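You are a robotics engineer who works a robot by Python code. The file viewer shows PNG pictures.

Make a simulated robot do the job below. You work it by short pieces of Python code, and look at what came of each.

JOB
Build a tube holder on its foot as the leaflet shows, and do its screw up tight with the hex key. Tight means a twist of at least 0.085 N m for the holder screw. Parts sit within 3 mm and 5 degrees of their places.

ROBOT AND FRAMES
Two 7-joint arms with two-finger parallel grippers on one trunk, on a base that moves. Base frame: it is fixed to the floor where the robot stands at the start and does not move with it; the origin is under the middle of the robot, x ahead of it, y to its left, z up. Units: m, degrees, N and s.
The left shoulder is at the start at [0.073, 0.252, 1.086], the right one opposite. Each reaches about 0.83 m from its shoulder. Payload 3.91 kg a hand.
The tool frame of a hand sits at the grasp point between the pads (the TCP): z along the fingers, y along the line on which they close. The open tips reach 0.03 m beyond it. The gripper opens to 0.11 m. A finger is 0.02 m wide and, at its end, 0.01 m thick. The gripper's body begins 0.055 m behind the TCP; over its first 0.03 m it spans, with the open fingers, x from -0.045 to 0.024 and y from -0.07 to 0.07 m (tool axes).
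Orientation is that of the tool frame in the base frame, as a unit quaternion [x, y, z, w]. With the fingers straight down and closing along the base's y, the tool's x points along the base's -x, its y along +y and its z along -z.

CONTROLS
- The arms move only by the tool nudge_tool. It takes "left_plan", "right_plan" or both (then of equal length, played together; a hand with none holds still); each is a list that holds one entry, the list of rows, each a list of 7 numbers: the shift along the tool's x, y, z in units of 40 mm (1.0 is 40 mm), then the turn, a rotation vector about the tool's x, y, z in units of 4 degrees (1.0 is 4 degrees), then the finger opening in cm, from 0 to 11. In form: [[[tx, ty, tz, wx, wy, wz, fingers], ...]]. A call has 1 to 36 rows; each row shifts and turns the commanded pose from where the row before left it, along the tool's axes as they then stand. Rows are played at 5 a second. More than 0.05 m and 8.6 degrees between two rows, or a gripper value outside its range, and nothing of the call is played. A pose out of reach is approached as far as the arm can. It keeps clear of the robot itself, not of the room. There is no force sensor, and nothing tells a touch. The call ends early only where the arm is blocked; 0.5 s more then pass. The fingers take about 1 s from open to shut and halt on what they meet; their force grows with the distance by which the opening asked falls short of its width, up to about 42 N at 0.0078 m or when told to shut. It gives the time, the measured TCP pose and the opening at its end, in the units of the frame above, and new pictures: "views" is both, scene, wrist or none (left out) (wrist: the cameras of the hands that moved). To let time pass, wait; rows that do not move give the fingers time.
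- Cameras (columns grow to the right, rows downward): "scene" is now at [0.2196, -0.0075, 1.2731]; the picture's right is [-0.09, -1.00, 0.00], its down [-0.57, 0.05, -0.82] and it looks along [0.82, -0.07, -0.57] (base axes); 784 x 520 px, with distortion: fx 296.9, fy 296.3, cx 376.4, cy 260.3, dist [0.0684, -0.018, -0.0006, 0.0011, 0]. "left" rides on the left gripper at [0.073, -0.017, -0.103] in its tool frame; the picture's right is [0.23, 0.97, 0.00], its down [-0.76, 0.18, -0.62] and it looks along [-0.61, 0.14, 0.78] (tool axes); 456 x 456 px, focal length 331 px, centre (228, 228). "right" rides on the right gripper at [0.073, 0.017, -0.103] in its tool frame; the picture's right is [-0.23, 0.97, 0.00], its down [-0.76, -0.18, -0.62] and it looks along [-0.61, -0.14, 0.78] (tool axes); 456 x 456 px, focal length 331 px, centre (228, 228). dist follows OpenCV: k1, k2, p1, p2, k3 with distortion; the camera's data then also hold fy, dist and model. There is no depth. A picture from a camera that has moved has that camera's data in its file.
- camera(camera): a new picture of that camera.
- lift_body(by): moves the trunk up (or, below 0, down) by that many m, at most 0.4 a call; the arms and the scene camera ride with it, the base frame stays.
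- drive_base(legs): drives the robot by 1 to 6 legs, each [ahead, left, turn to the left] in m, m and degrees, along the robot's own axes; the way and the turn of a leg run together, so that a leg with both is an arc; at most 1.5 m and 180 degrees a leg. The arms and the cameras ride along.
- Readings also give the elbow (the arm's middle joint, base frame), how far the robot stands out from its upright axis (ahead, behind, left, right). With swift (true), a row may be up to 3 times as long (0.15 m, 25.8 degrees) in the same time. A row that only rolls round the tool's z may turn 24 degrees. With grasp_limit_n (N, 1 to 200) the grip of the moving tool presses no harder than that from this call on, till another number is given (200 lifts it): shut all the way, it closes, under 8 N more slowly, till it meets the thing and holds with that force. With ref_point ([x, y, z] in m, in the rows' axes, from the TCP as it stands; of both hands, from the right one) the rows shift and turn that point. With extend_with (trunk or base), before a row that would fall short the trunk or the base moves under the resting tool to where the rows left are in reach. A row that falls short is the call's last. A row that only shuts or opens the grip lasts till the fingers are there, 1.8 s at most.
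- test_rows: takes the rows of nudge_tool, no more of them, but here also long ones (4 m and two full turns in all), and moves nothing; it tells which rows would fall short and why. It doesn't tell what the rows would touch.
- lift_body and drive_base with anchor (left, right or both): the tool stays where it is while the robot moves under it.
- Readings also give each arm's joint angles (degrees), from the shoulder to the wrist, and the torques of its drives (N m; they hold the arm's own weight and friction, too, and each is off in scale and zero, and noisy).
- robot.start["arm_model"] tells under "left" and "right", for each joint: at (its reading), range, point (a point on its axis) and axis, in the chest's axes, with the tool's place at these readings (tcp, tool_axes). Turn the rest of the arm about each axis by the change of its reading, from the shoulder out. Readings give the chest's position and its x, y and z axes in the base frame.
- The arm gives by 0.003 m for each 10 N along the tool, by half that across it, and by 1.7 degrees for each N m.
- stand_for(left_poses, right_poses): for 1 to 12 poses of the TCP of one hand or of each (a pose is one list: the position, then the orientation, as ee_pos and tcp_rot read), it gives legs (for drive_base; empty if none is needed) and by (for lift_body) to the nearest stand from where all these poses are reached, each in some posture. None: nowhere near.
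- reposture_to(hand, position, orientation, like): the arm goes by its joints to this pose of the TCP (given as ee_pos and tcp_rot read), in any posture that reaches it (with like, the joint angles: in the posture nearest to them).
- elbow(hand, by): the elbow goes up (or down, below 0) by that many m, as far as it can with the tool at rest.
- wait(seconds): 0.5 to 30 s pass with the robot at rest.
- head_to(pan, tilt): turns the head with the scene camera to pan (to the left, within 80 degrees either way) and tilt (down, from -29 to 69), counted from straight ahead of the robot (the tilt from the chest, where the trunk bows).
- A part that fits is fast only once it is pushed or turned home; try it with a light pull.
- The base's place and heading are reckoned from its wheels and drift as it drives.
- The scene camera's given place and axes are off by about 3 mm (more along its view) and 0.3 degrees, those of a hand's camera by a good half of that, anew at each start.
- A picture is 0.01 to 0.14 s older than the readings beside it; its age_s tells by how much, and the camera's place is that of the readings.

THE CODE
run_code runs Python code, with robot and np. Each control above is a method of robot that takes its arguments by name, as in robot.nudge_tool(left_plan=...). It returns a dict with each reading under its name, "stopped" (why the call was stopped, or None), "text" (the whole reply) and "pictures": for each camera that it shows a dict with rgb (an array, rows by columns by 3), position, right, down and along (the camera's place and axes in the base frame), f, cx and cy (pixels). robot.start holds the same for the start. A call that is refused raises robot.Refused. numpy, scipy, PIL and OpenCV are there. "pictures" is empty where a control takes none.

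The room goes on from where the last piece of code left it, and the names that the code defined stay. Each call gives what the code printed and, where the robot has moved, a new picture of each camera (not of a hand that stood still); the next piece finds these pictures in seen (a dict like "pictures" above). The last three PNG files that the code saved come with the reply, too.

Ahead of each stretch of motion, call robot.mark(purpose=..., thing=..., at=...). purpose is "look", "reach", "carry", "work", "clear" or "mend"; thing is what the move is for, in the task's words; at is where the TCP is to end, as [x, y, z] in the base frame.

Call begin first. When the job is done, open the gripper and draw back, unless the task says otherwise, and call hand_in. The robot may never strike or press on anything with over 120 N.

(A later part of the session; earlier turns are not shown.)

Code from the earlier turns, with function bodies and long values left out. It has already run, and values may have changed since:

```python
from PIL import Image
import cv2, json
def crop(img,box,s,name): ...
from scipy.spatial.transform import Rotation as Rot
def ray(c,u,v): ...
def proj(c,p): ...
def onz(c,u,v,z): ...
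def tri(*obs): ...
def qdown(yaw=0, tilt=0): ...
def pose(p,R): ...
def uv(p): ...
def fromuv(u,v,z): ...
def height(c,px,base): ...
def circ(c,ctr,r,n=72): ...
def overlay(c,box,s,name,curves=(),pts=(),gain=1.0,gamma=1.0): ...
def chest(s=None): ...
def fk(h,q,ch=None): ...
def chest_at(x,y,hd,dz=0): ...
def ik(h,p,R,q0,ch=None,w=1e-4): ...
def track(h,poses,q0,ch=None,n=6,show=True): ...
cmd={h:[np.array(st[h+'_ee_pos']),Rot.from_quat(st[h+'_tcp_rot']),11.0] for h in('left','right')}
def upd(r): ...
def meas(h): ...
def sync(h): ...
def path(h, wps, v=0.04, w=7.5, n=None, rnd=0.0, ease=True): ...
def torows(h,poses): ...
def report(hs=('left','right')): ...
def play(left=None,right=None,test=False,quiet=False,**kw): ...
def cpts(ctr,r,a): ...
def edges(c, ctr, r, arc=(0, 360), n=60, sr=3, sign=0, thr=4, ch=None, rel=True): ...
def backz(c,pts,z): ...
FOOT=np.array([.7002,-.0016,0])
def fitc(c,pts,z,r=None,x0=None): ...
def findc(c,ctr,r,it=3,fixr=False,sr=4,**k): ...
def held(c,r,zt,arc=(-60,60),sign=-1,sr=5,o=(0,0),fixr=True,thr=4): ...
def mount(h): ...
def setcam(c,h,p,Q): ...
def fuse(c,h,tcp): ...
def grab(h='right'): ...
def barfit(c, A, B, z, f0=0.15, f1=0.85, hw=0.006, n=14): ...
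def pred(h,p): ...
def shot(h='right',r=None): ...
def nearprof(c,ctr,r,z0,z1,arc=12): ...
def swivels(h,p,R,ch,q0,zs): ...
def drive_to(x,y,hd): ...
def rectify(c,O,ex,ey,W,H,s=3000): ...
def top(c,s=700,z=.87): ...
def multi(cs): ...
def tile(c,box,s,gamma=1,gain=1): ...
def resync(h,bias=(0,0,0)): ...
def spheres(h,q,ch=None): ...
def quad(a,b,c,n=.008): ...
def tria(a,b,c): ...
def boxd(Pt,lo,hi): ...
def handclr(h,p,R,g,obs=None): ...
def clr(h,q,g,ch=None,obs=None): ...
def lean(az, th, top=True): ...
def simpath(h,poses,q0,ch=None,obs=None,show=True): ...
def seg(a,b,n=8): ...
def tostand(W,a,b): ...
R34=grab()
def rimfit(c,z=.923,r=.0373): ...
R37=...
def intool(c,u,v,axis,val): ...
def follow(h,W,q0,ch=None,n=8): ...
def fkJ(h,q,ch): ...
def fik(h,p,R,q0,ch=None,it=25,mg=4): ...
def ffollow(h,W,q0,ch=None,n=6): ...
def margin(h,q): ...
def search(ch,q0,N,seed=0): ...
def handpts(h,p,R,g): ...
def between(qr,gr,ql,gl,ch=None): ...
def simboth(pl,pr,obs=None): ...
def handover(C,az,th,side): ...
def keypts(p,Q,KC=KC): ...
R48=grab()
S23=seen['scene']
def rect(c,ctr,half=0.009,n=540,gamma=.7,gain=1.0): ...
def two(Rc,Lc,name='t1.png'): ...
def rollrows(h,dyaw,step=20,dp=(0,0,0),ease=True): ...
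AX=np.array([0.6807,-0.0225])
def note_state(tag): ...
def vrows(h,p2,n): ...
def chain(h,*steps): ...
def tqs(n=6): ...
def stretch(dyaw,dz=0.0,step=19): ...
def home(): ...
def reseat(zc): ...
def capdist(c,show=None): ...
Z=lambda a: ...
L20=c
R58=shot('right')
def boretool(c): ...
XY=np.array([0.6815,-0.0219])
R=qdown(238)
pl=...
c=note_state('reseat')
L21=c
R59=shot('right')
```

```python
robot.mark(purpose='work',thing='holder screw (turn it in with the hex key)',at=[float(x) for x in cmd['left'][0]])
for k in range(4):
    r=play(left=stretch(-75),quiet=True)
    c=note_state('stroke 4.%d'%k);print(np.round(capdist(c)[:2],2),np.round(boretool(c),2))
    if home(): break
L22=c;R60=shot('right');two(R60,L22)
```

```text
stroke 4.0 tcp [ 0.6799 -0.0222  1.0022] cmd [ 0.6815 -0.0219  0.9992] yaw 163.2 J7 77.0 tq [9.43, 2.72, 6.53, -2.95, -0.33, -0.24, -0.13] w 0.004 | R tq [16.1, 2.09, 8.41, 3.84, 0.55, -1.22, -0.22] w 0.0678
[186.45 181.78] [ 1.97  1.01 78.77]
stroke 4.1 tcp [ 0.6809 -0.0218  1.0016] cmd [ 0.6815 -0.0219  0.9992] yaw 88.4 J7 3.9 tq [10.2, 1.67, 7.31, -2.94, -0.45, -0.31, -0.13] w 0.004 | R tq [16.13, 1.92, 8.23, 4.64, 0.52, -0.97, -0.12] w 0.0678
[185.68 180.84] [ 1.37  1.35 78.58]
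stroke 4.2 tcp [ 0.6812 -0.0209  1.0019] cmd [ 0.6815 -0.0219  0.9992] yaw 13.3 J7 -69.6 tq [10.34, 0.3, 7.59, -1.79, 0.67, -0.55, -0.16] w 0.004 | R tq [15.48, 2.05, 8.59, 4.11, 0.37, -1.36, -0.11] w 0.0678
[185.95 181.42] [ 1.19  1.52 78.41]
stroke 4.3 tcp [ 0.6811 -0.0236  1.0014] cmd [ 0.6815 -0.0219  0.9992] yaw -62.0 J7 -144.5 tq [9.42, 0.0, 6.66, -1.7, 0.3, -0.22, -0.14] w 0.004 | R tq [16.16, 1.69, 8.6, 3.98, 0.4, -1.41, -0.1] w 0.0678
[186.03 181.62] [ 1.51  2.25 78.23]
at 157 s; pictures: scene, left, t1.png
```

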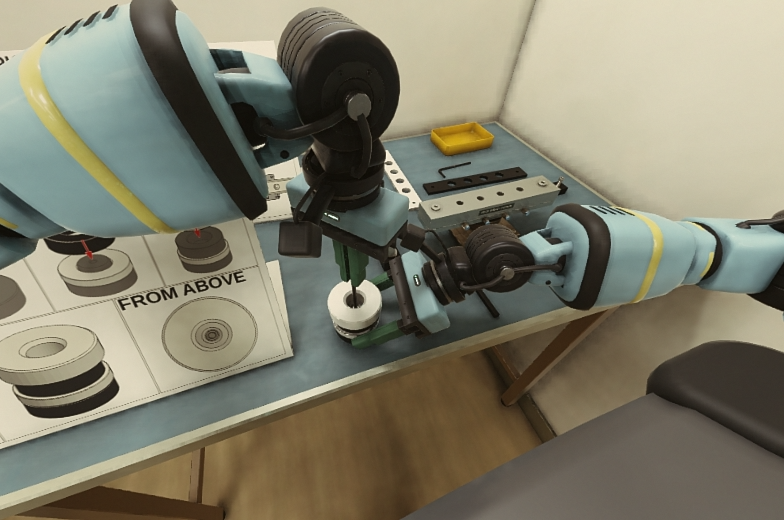

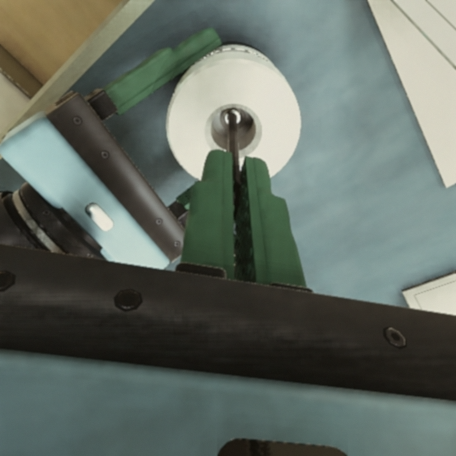

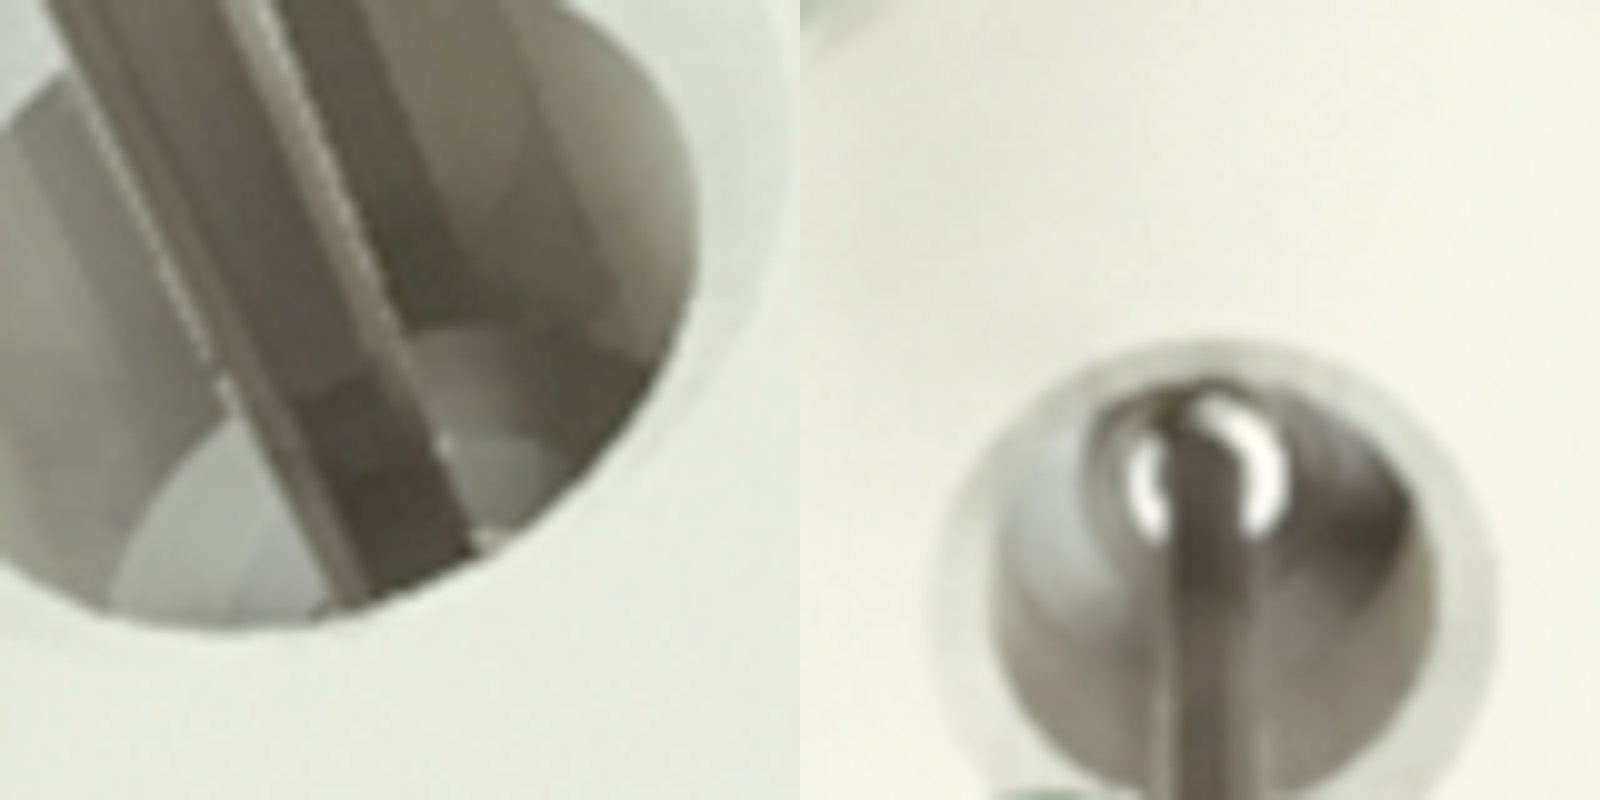

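```python
ims=[]
for n in range(24,44):
    c=globals().get('R%d'%n)
    if c is None or not isinstance(c,dict): ims.append(np.zeros((300,300,3),np.uint8));continue
    im=np.array(Image.fromarray(np.array(c['rgb'])).resize((300,300)));cv2.putText(im,str(n),(5,25),0,.8,(255,0,0),2);ims.append(im)
Image.fromarray(np.vstack([np.hstack(ims[i:i+5]) for i in range(0,20,5)])).save('t1.png')
ctr=findc(R60,[AX[0],AX[1],0.9228],0.0125)[0]
cur=[circ(R60,[ctr[0],ctr[1],z],rr,n=90) for z,rr in ((0.9228,0.0125),(0.9045,0.0125),(0.9010,0.0075),(0.9028,0.00425))]
overlay(R60,(170,95,250,160),14,'t2.png',curves=cur,gamma=.6)
```

```text
at 157 s; pictures: t1.png, t2.png
```

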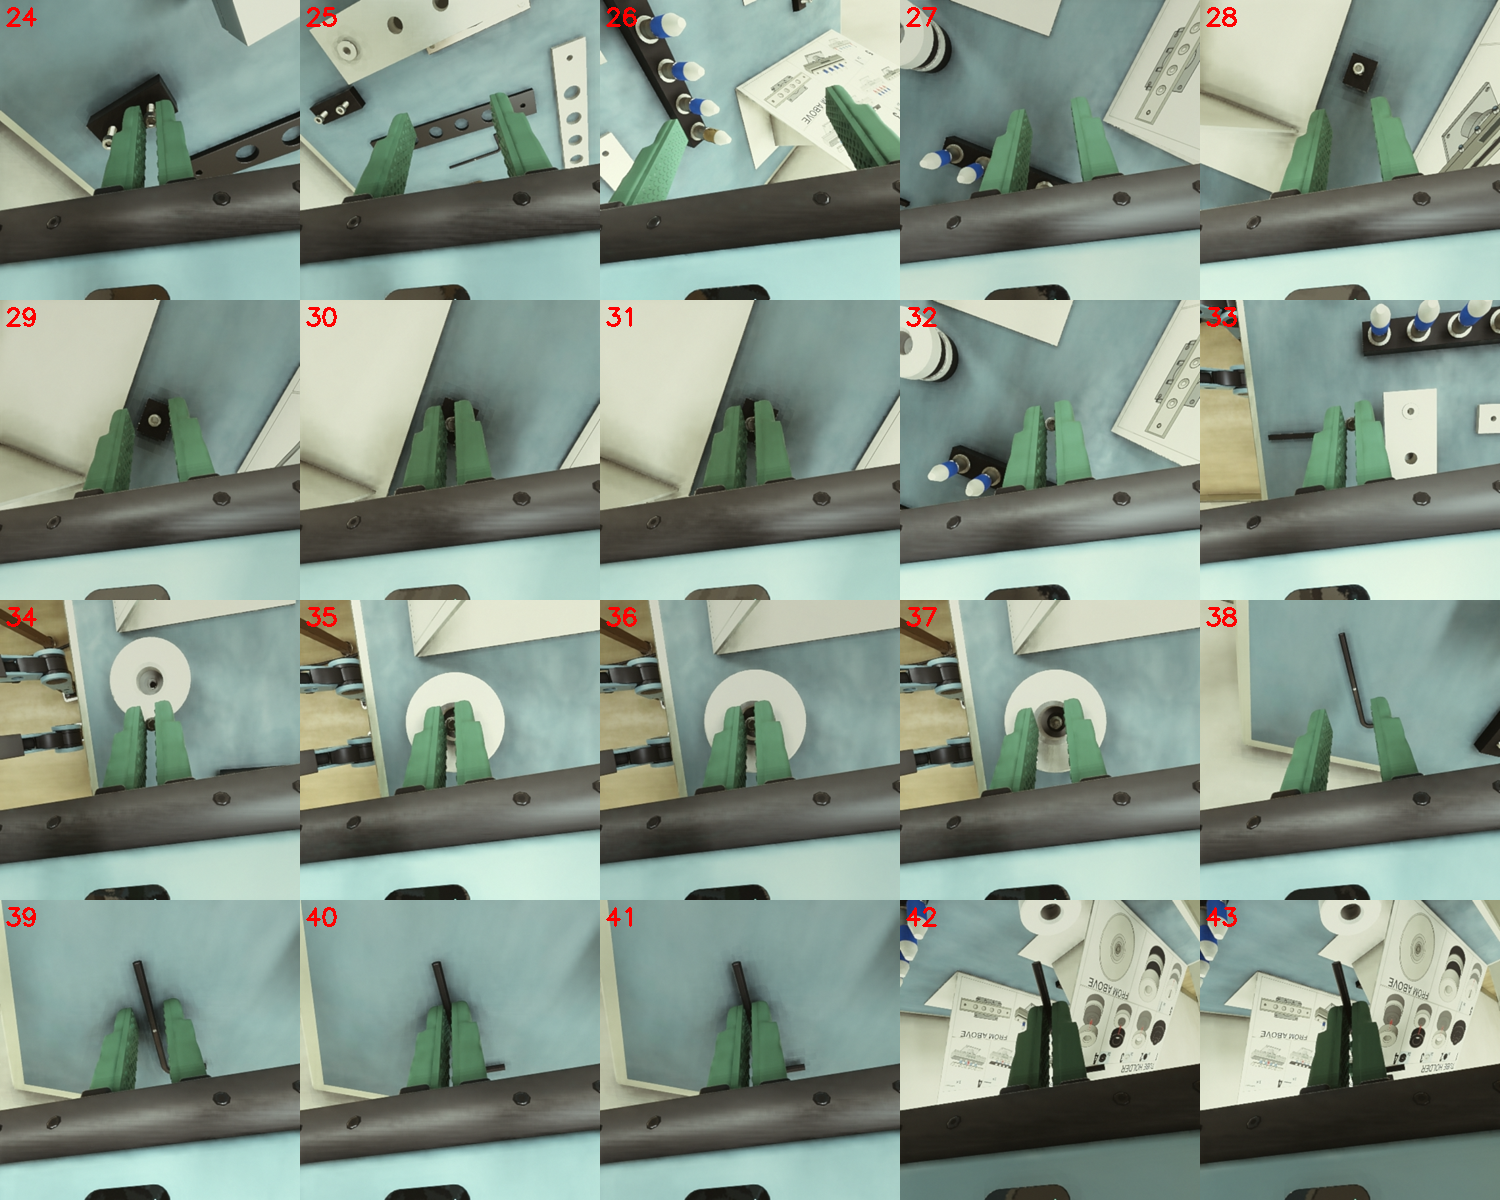

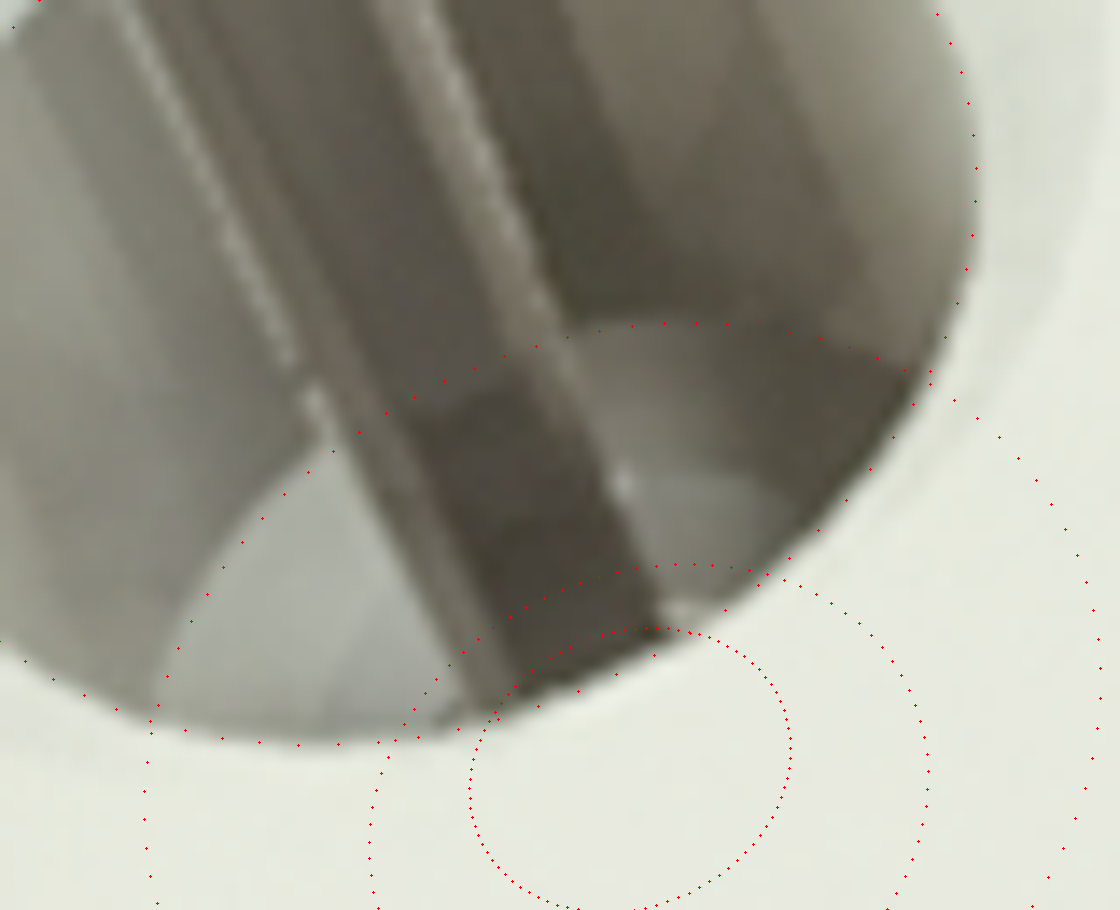

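```python
a=tile(R34,(197,90,257,150),12,gamma=1.0,gain=1.2); b=tile(R37,(200,150,270,220),12*60/70,gamma=.6)
Image.fromarray(np.hstack([a,b[:720]])).save('t1.png')
c=R34;ctr=findc(c,[FOOT[0],FOOT[1],0.9228],0.0125)[0];print(ctr,c['position'],c['position']-ctr)
cur=[circ(c,[ctr[0],ctr[1],z],rr,n=60) for z,rr in ((0.9228,0.0125),(0.9045,0.0125),(0.9045,0.0078),(0.897,0.003))]
overlay(c,(197,90,257,150),16,'t2.png',curves=cur,gain=1.2)
```

```text
[0.7028 0.0037 0.9228] [ 0.7178 -0.0327  1.1281] [ 0.015  -0.0365  0.2053]
at 157 s; pictures: t1.png, t2.png
```

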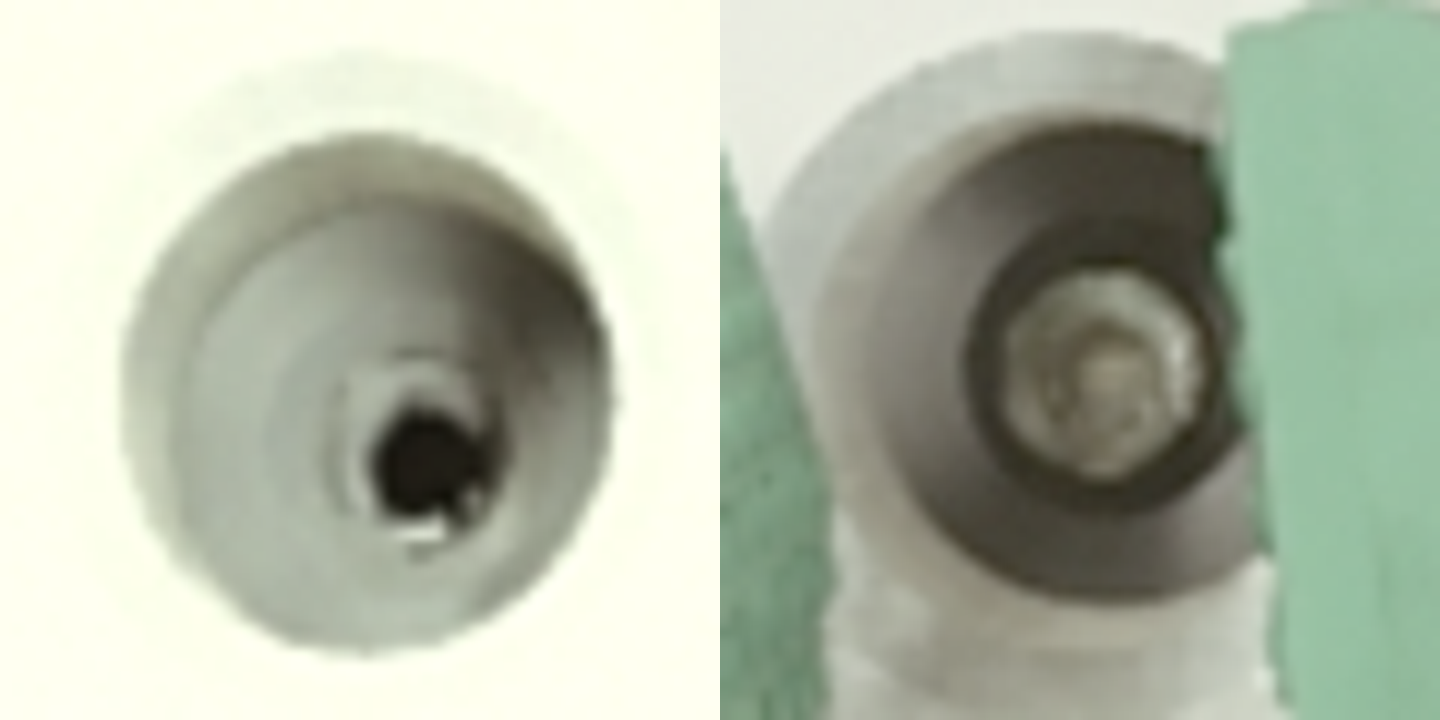

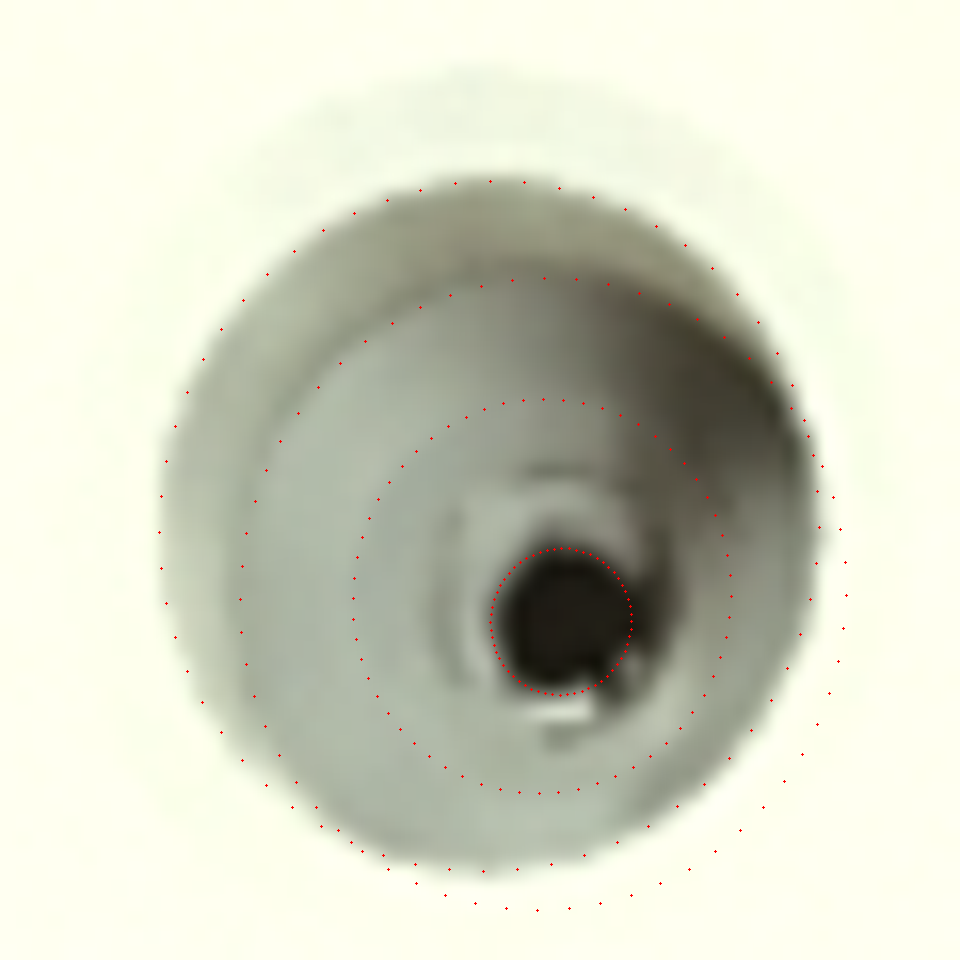

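```python
def cycle(tag,depth,zc,step=60):
    global XY
    pl=chain('left',lambda:vrows('left',[*XY,zc+0.0075],2),lambda:rollrows('left',300,step=23))
    robot.mark(purpose='work',thing='holder screw (lift the hex key, roll back and seat it again)',at=[float(XY[0]),float(XY[1]),zc])
    play(left=pl,quiet=True)
    c=note_state('back '+tag);b=boretool(c);d=c['tcp'][1].apply([b[0]-1.65,b[1]-1.7,0])[:2]/1e3
    print('  bore',np.round(b,2),'shift mm',np.round(d*1e3,2))
    if np.linalg.norm(d)>0.003: print('too far');return c,False
    XY=XY+0.8*d
    play(left=chain('left',lambda:vrows('left',[*XY,zc+0.006],1),lambda:vrows('left',[*XY,zc-0.003],3)),quiet=True)
    c=note_state('seated '+tag);b=boretool(c);print('  bore',np.round(b,2))
    if b[2]>depth+1.2: print('not in');return c,False
    robot.mark(purpose='work',thing='holder screw (turn it in with the hex key)',at=[float(x) for x in cmd['left'][0]])
    for k in range(300//step):
        play(left=stretch(-step,step=20),quiet=True)
        c=note_state('stroke %s.%d'%(tag,k));print('  bore',np.round(boretool(c),2))
        if home(): print('HOME');break
    return c,True
L23,ok=cycle('5',78.23,1.0012)
R61=shot('right');two(R61,L23)
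```

```text
back 5 tcp [ 0.6806 -0.0219  1.0077] cmd [ 0.6815 -0.0219  1.0087] yaw -121.9 J7 149.3 tq [12.2, 4.69, 8.73, -4.0, -0.25, -0.08, -0.14] w 0.004 | R tq [15.47, 2.3, 8.67, 3.76, 0.2, -1.23, -0.05] w 0.0678
  bore [ 1.83  2.69 85.46] shift mm [ 0.94 -0.37]
seated 5 tcp [ 0.6811 -0.0228  1.0012] cmd [ 0.6822 -0.0222  0.9982] yaw -122.0 J7 149.3 tq [9.88, 2.81, 6.32, -3.43, -0.37, -0.27, -0.12] w 0.004 | R tq [15.47, 1.94, 8.73, 3.73, 0.49, -1.2, -0.14] w 0.0678
  bore [ 1.82  1.59 78.02]
stroke 5.0 tcp [ 0.6799 -0.0216  1.0002] cmd [ 0.6822 -0.0222  0.9982] yaw 178.2 J7 92.5 tq [10.22, 3.16, 6.79, -2.84, -0.54, 0.12, -0.15] w 0.004 | R tq [15.79, 2.14, 8.49, 4.52, 0.46, -1.07, -0.14] w 0.0678
  bore [ 1.84  1.27 77.77]
stroke 5.1 tcp [ 0.6795 -0.0213  1.0001] cmd [ 0.6822 -0.0222  0.9982] yaw 118.1 J7 33.5 tq [10.23, 1.6, 7.81, -3.1, -0.59, -0.86, -0.14] w 0.004 | R tq [15.82, 1.47, 8.25, 4.39, 0.56, -1.03, -0.07] w 0.0678
  bore [ 1.32  1.12 77.96]
stroke 5.2 tcp [ 0.6811 -0.0216  1.0009] cmd [ 0.6822 -0.0222  0.9982] yaw 58.2 J7 -25.4 tq [10.2, 1.12, 7.94, -2.07, -0.05, -0.91, -0.15] w 0.004 | R tq [15.99, 1.89, 9.08, 4.54, 0.58, -1.3, -0.14] w 0.0678
  bore [ 1.04  1.52 78.18]
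stroke 5.3 tcp [ 0.6813 -0.0215  1.0011] cmd [ 0.6822 -0.0222  0.9982] yaw -1.8 J7 -84.8 tq [10.25, 0.8, 7.95, -1.83, -0.09, -0.65, -0.12] w 0.004 | R tq [16.07, 1.71, 9.13, 4.17, 0.6, -1.5, -0.15] w 0.0678
  bore [ 1.22  2.07 77.67]
stroke 5.4 tcp [ 0.6812 -0.023   1.0003] cmd [ 0.6822 -0.0222  0.9982] yaw -61.7 J7 -144.4 tq [11.67, 0.47, 7.41, -1.65, -0.24, -0.01, -0.17] w 0.004 | R tq [16.39, 2.06, 9.35, 4.74, 0.46, -1.74, -0.05] w 0.0678
  bore [ 1.56  2.27 77.79]
at 168 s; pictures: scene, t1.png
```

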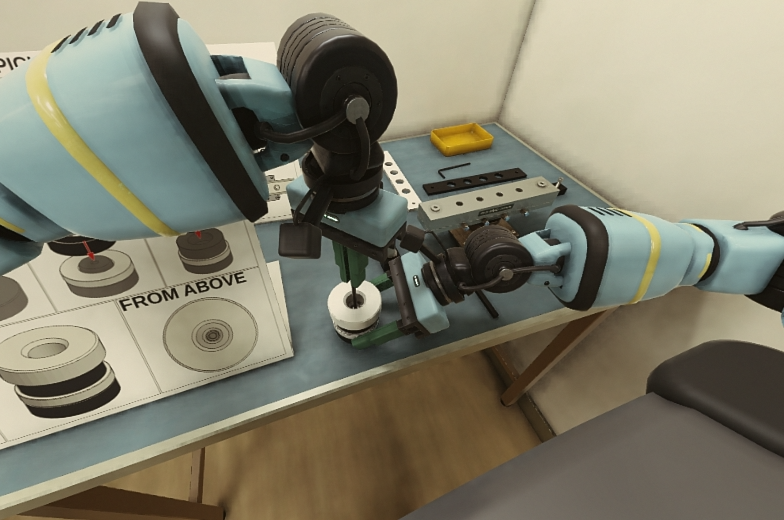

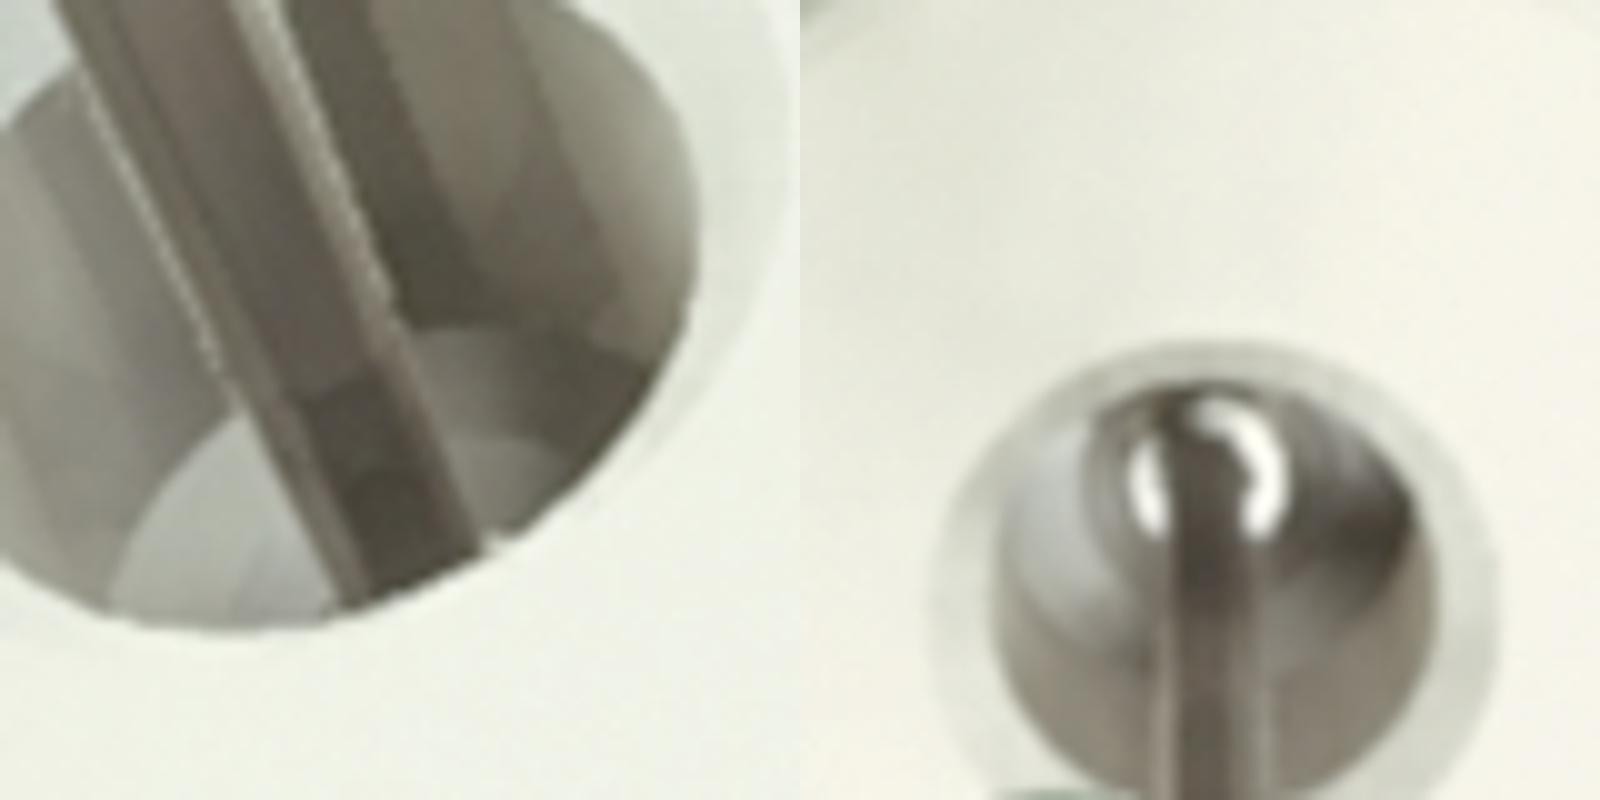

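```python
L24,ok=cycle('6',77.6,1.0004)
R62=shot('right');two(R62,L24)
```

```text
back 6 tcp [ 0.6813 -0.0223  1.0068] cmd [ 0.6822 -0.0222  1.0079] yaw -121.9 J7 148.7 tq [12.16, 4.57, 8.81, -4.18, -0.07, 0.06, -0.16] w 0.004 | R tq [16.73, 2.67, 9.13, 3.94, 0.37, -1.37, -0.08] w 0.0678
  bore [ 1.71  0.29 84.95] shift mm [-1.16  0.8 ]
seated 6 tcp [ 0.68   -0.0215  1.0006] cmd [ 0.6813 -0.0216  0.9974] yaw -122.1 J7 149.1 tq [9.48, 2.52, 5.86, -3.01, -0.28, -0.36, -0.07] w 0.004 | R tq [16.28, 2.0, 8.87, 3.63, 0.46, -1.55, -0.14] w 0.0678
  bore [ 1.81  1.8  77.61]
stroke 6.0 tcp [ 0.6802 -0.0228  1.0005] cmd [ 0.6813 -0.0216  0.9974] yaw 178.2 J7 92.1 tq [9.86, 2.16, 6.72, -3.34, -0.63, -0.4, -0.13] w 0.004 | R tq [16.41, 2.37, 9.45, 4.47, 0.64, -1.48, -0.18] w 0.0678
  bore [ 1.9   0.98 77.48]
stroke 6.1 tcp [ 0.6802 -0.0221  1.0005] cmd [ 0.6813 -0.0216  0.9974] yaw 118.2 J7 33.6 tq [10.07, 1.31, 7.08, -3.05, -0.6, -0.63, -0.13] w 0.004 | R tq [17.51, 2.09, 9.63, 5.39, 0.61, -1.71, -0.09] w 0.0678
  bore [ 1.44  1.02 77.8 ]
stroke 6.2 tcp [ 0.6803 -0.0224  1.    ] cmd [ 0.6813 -0.0216  0.9974] yaw 58.5 J7 -25.0 tq [9.53, 0.77, 7.41, -2.36, -0.07, -0.91, -0.14] w 0.004 | R tq [17.38, 1.62, 10.25, 4.73, 0.71, -2.06, -0.17] w 0.0678
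  bore [ 1.09  1.4  77.94]
stroke 6.3 tcp [ 0.6808 -0.0213  1.    ] cmd [ 0.6813 -0.0216  0.9974] yaw -1.7 J7 -84.6 tq [9.64, 0.61, 7.14, -1.7, 0.52, -0.34, -0.15] w 0.004 | R tq [17.61, 2.22, 10.89, 4.93, 0.72, -2.25, -0.11] w 0.0678
  bore [ 1.43  1.82 77.45]
stroke 6.4 tcp [ 0.6804 -0.022   0.9988] cmd [ 0.6813 -0.0216  0.9974] yaw -61.7 J7 -144.3 tq [9.79, 0.34, 7.04, -1.74, 0.39, 0.08, -0.15] w 0.004 | R tq [18.26, 2.12, 10.55, 4.29, 0.66, -1.99, 0.03] w 0.0678
  bore [ 1.58  1.9  77.74]
at 178 s; pictures: scene, t1.png
```

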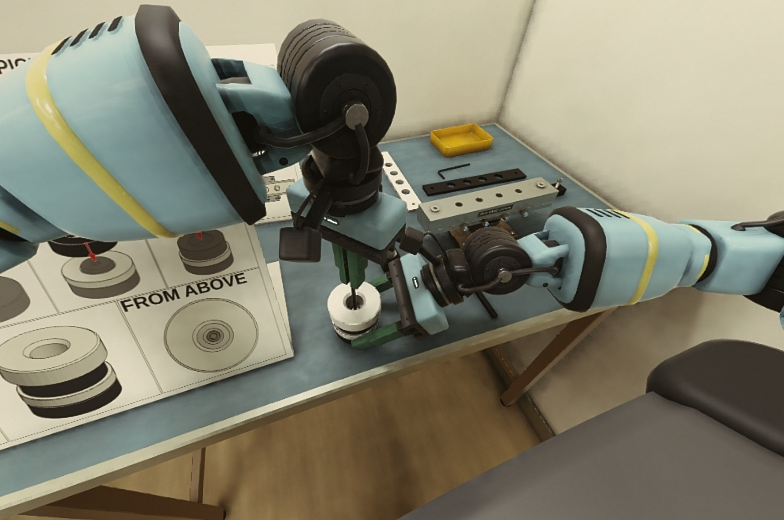

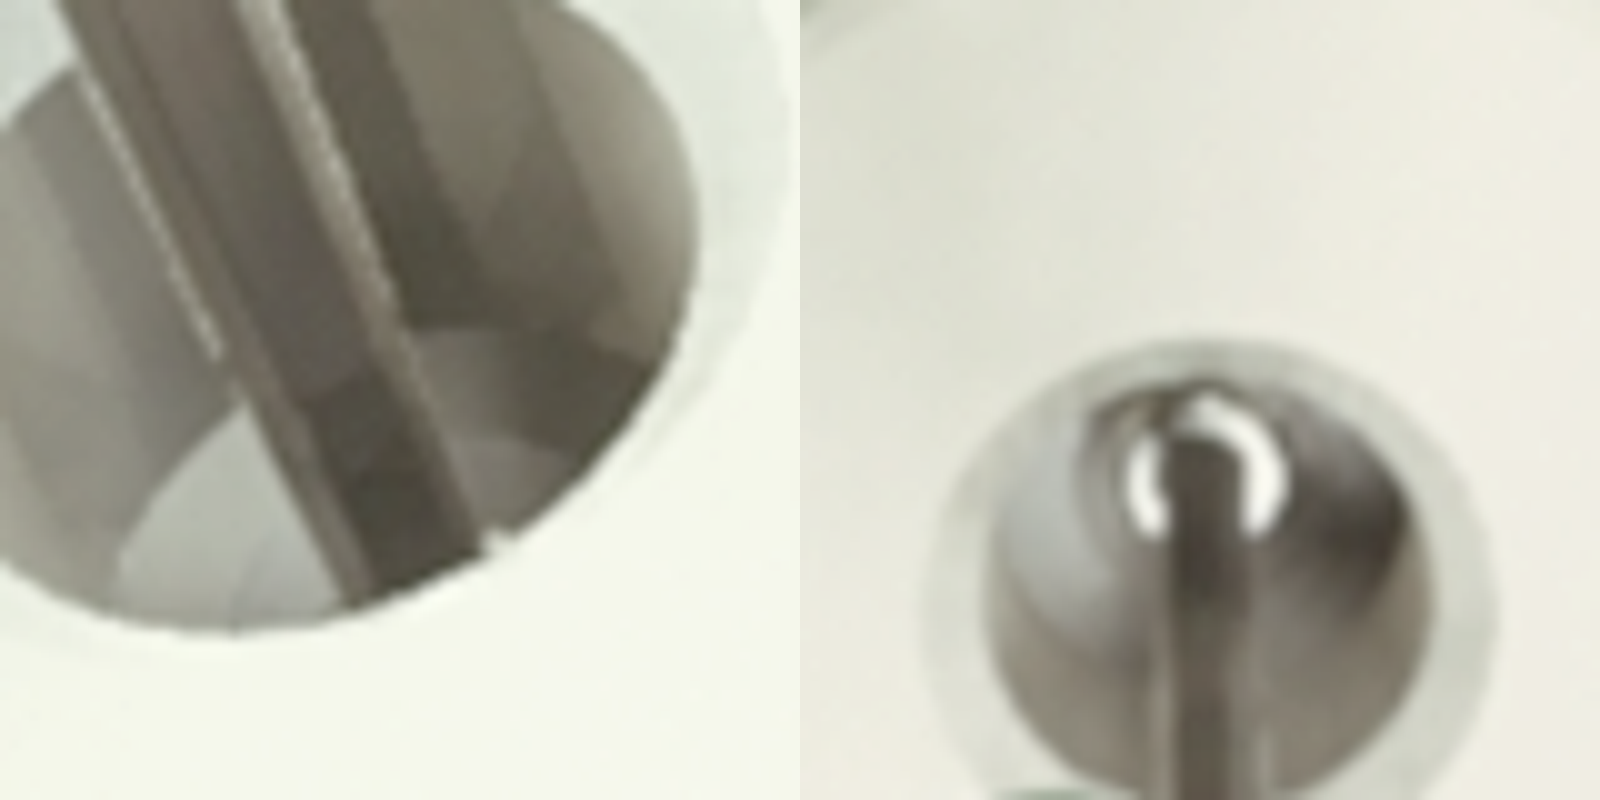

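```python
Image.fromarray(np.hstack([tile(R48,(60,0,400,300),2.6,gamma=.7),tile(R62,(60,0,400,300),2.6,gamma=.7)])).save('t1.png')
S24=robot.camera(camera='scene')['pictures']['scene']
Image.fromarray(np.hstack([tile(S23,(315,265,405,355),9,gamma=.8),tile(S24,(315,265,405,355),9,gamma=.8)])).save('t2.png')
for n in ('R48','R57','R59','R60','R61','R62'): print(n,np.round(globals()[n]['tcp'][0],4))
print(cmd['right'][0],meas('right')[0],S23['position'],S24['position'])
report()
```

```text
R48 [ 0.6734 -0.04    0.8869]
R57 [ 0.6734 -0.04    0.8872]
R59 [ 0.6732 -0.0399  0.8874]
R60 [ 0.673  -0.0404  0.8871]
R61 [ 0.6733 -0.0405  0.8868]
R62 [ 0.6728 -0.0407  0.8872]
[ 0.673  -0.0403  0.887 ] [ 0.6743 -0.0401  0.8881] [0.4616 0.0688 1.2538] [0.4565 0.0695 1.2712]
left p [ 0.6803 -0.0221  0.9986] dp mm [-1.  -0.5  1.2] dR deg [-0.06 -0.1   0.31] w 0.004 q [126.8, -1.0, -82.9, 87.1, -83.2, 97.3, -144.3] elbow [0.6887, 0.2825, 1.1451] v 0.426 tq [9.79, 0.34, 7.04, -1.74, 0.39, 0.08, -0.15]
right p [ 0.6743 -0.0401  0.8881] dp mm [1.3 0.2 1.1] dR deg [-0.3   0.17  0.14] w 0.0678 q [94.1, 61.5, -84.0, 126.3, -87.4, 26.4, -25.8] elbow [0.4243, -0.4343, 1.0255] v -0.331 tq [18.26, 2.12, 10.55, 4.29, 0.66, -1.99, 0.03]
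clock 178.4 base [0.2569, 0.1289, -8.5] out [0.494, 0.302, 0.308, 0.596] chest [0.3155, 0.1204, 1.1119] stopped None
at 178 s; pictures: t1.png, t2.png
```

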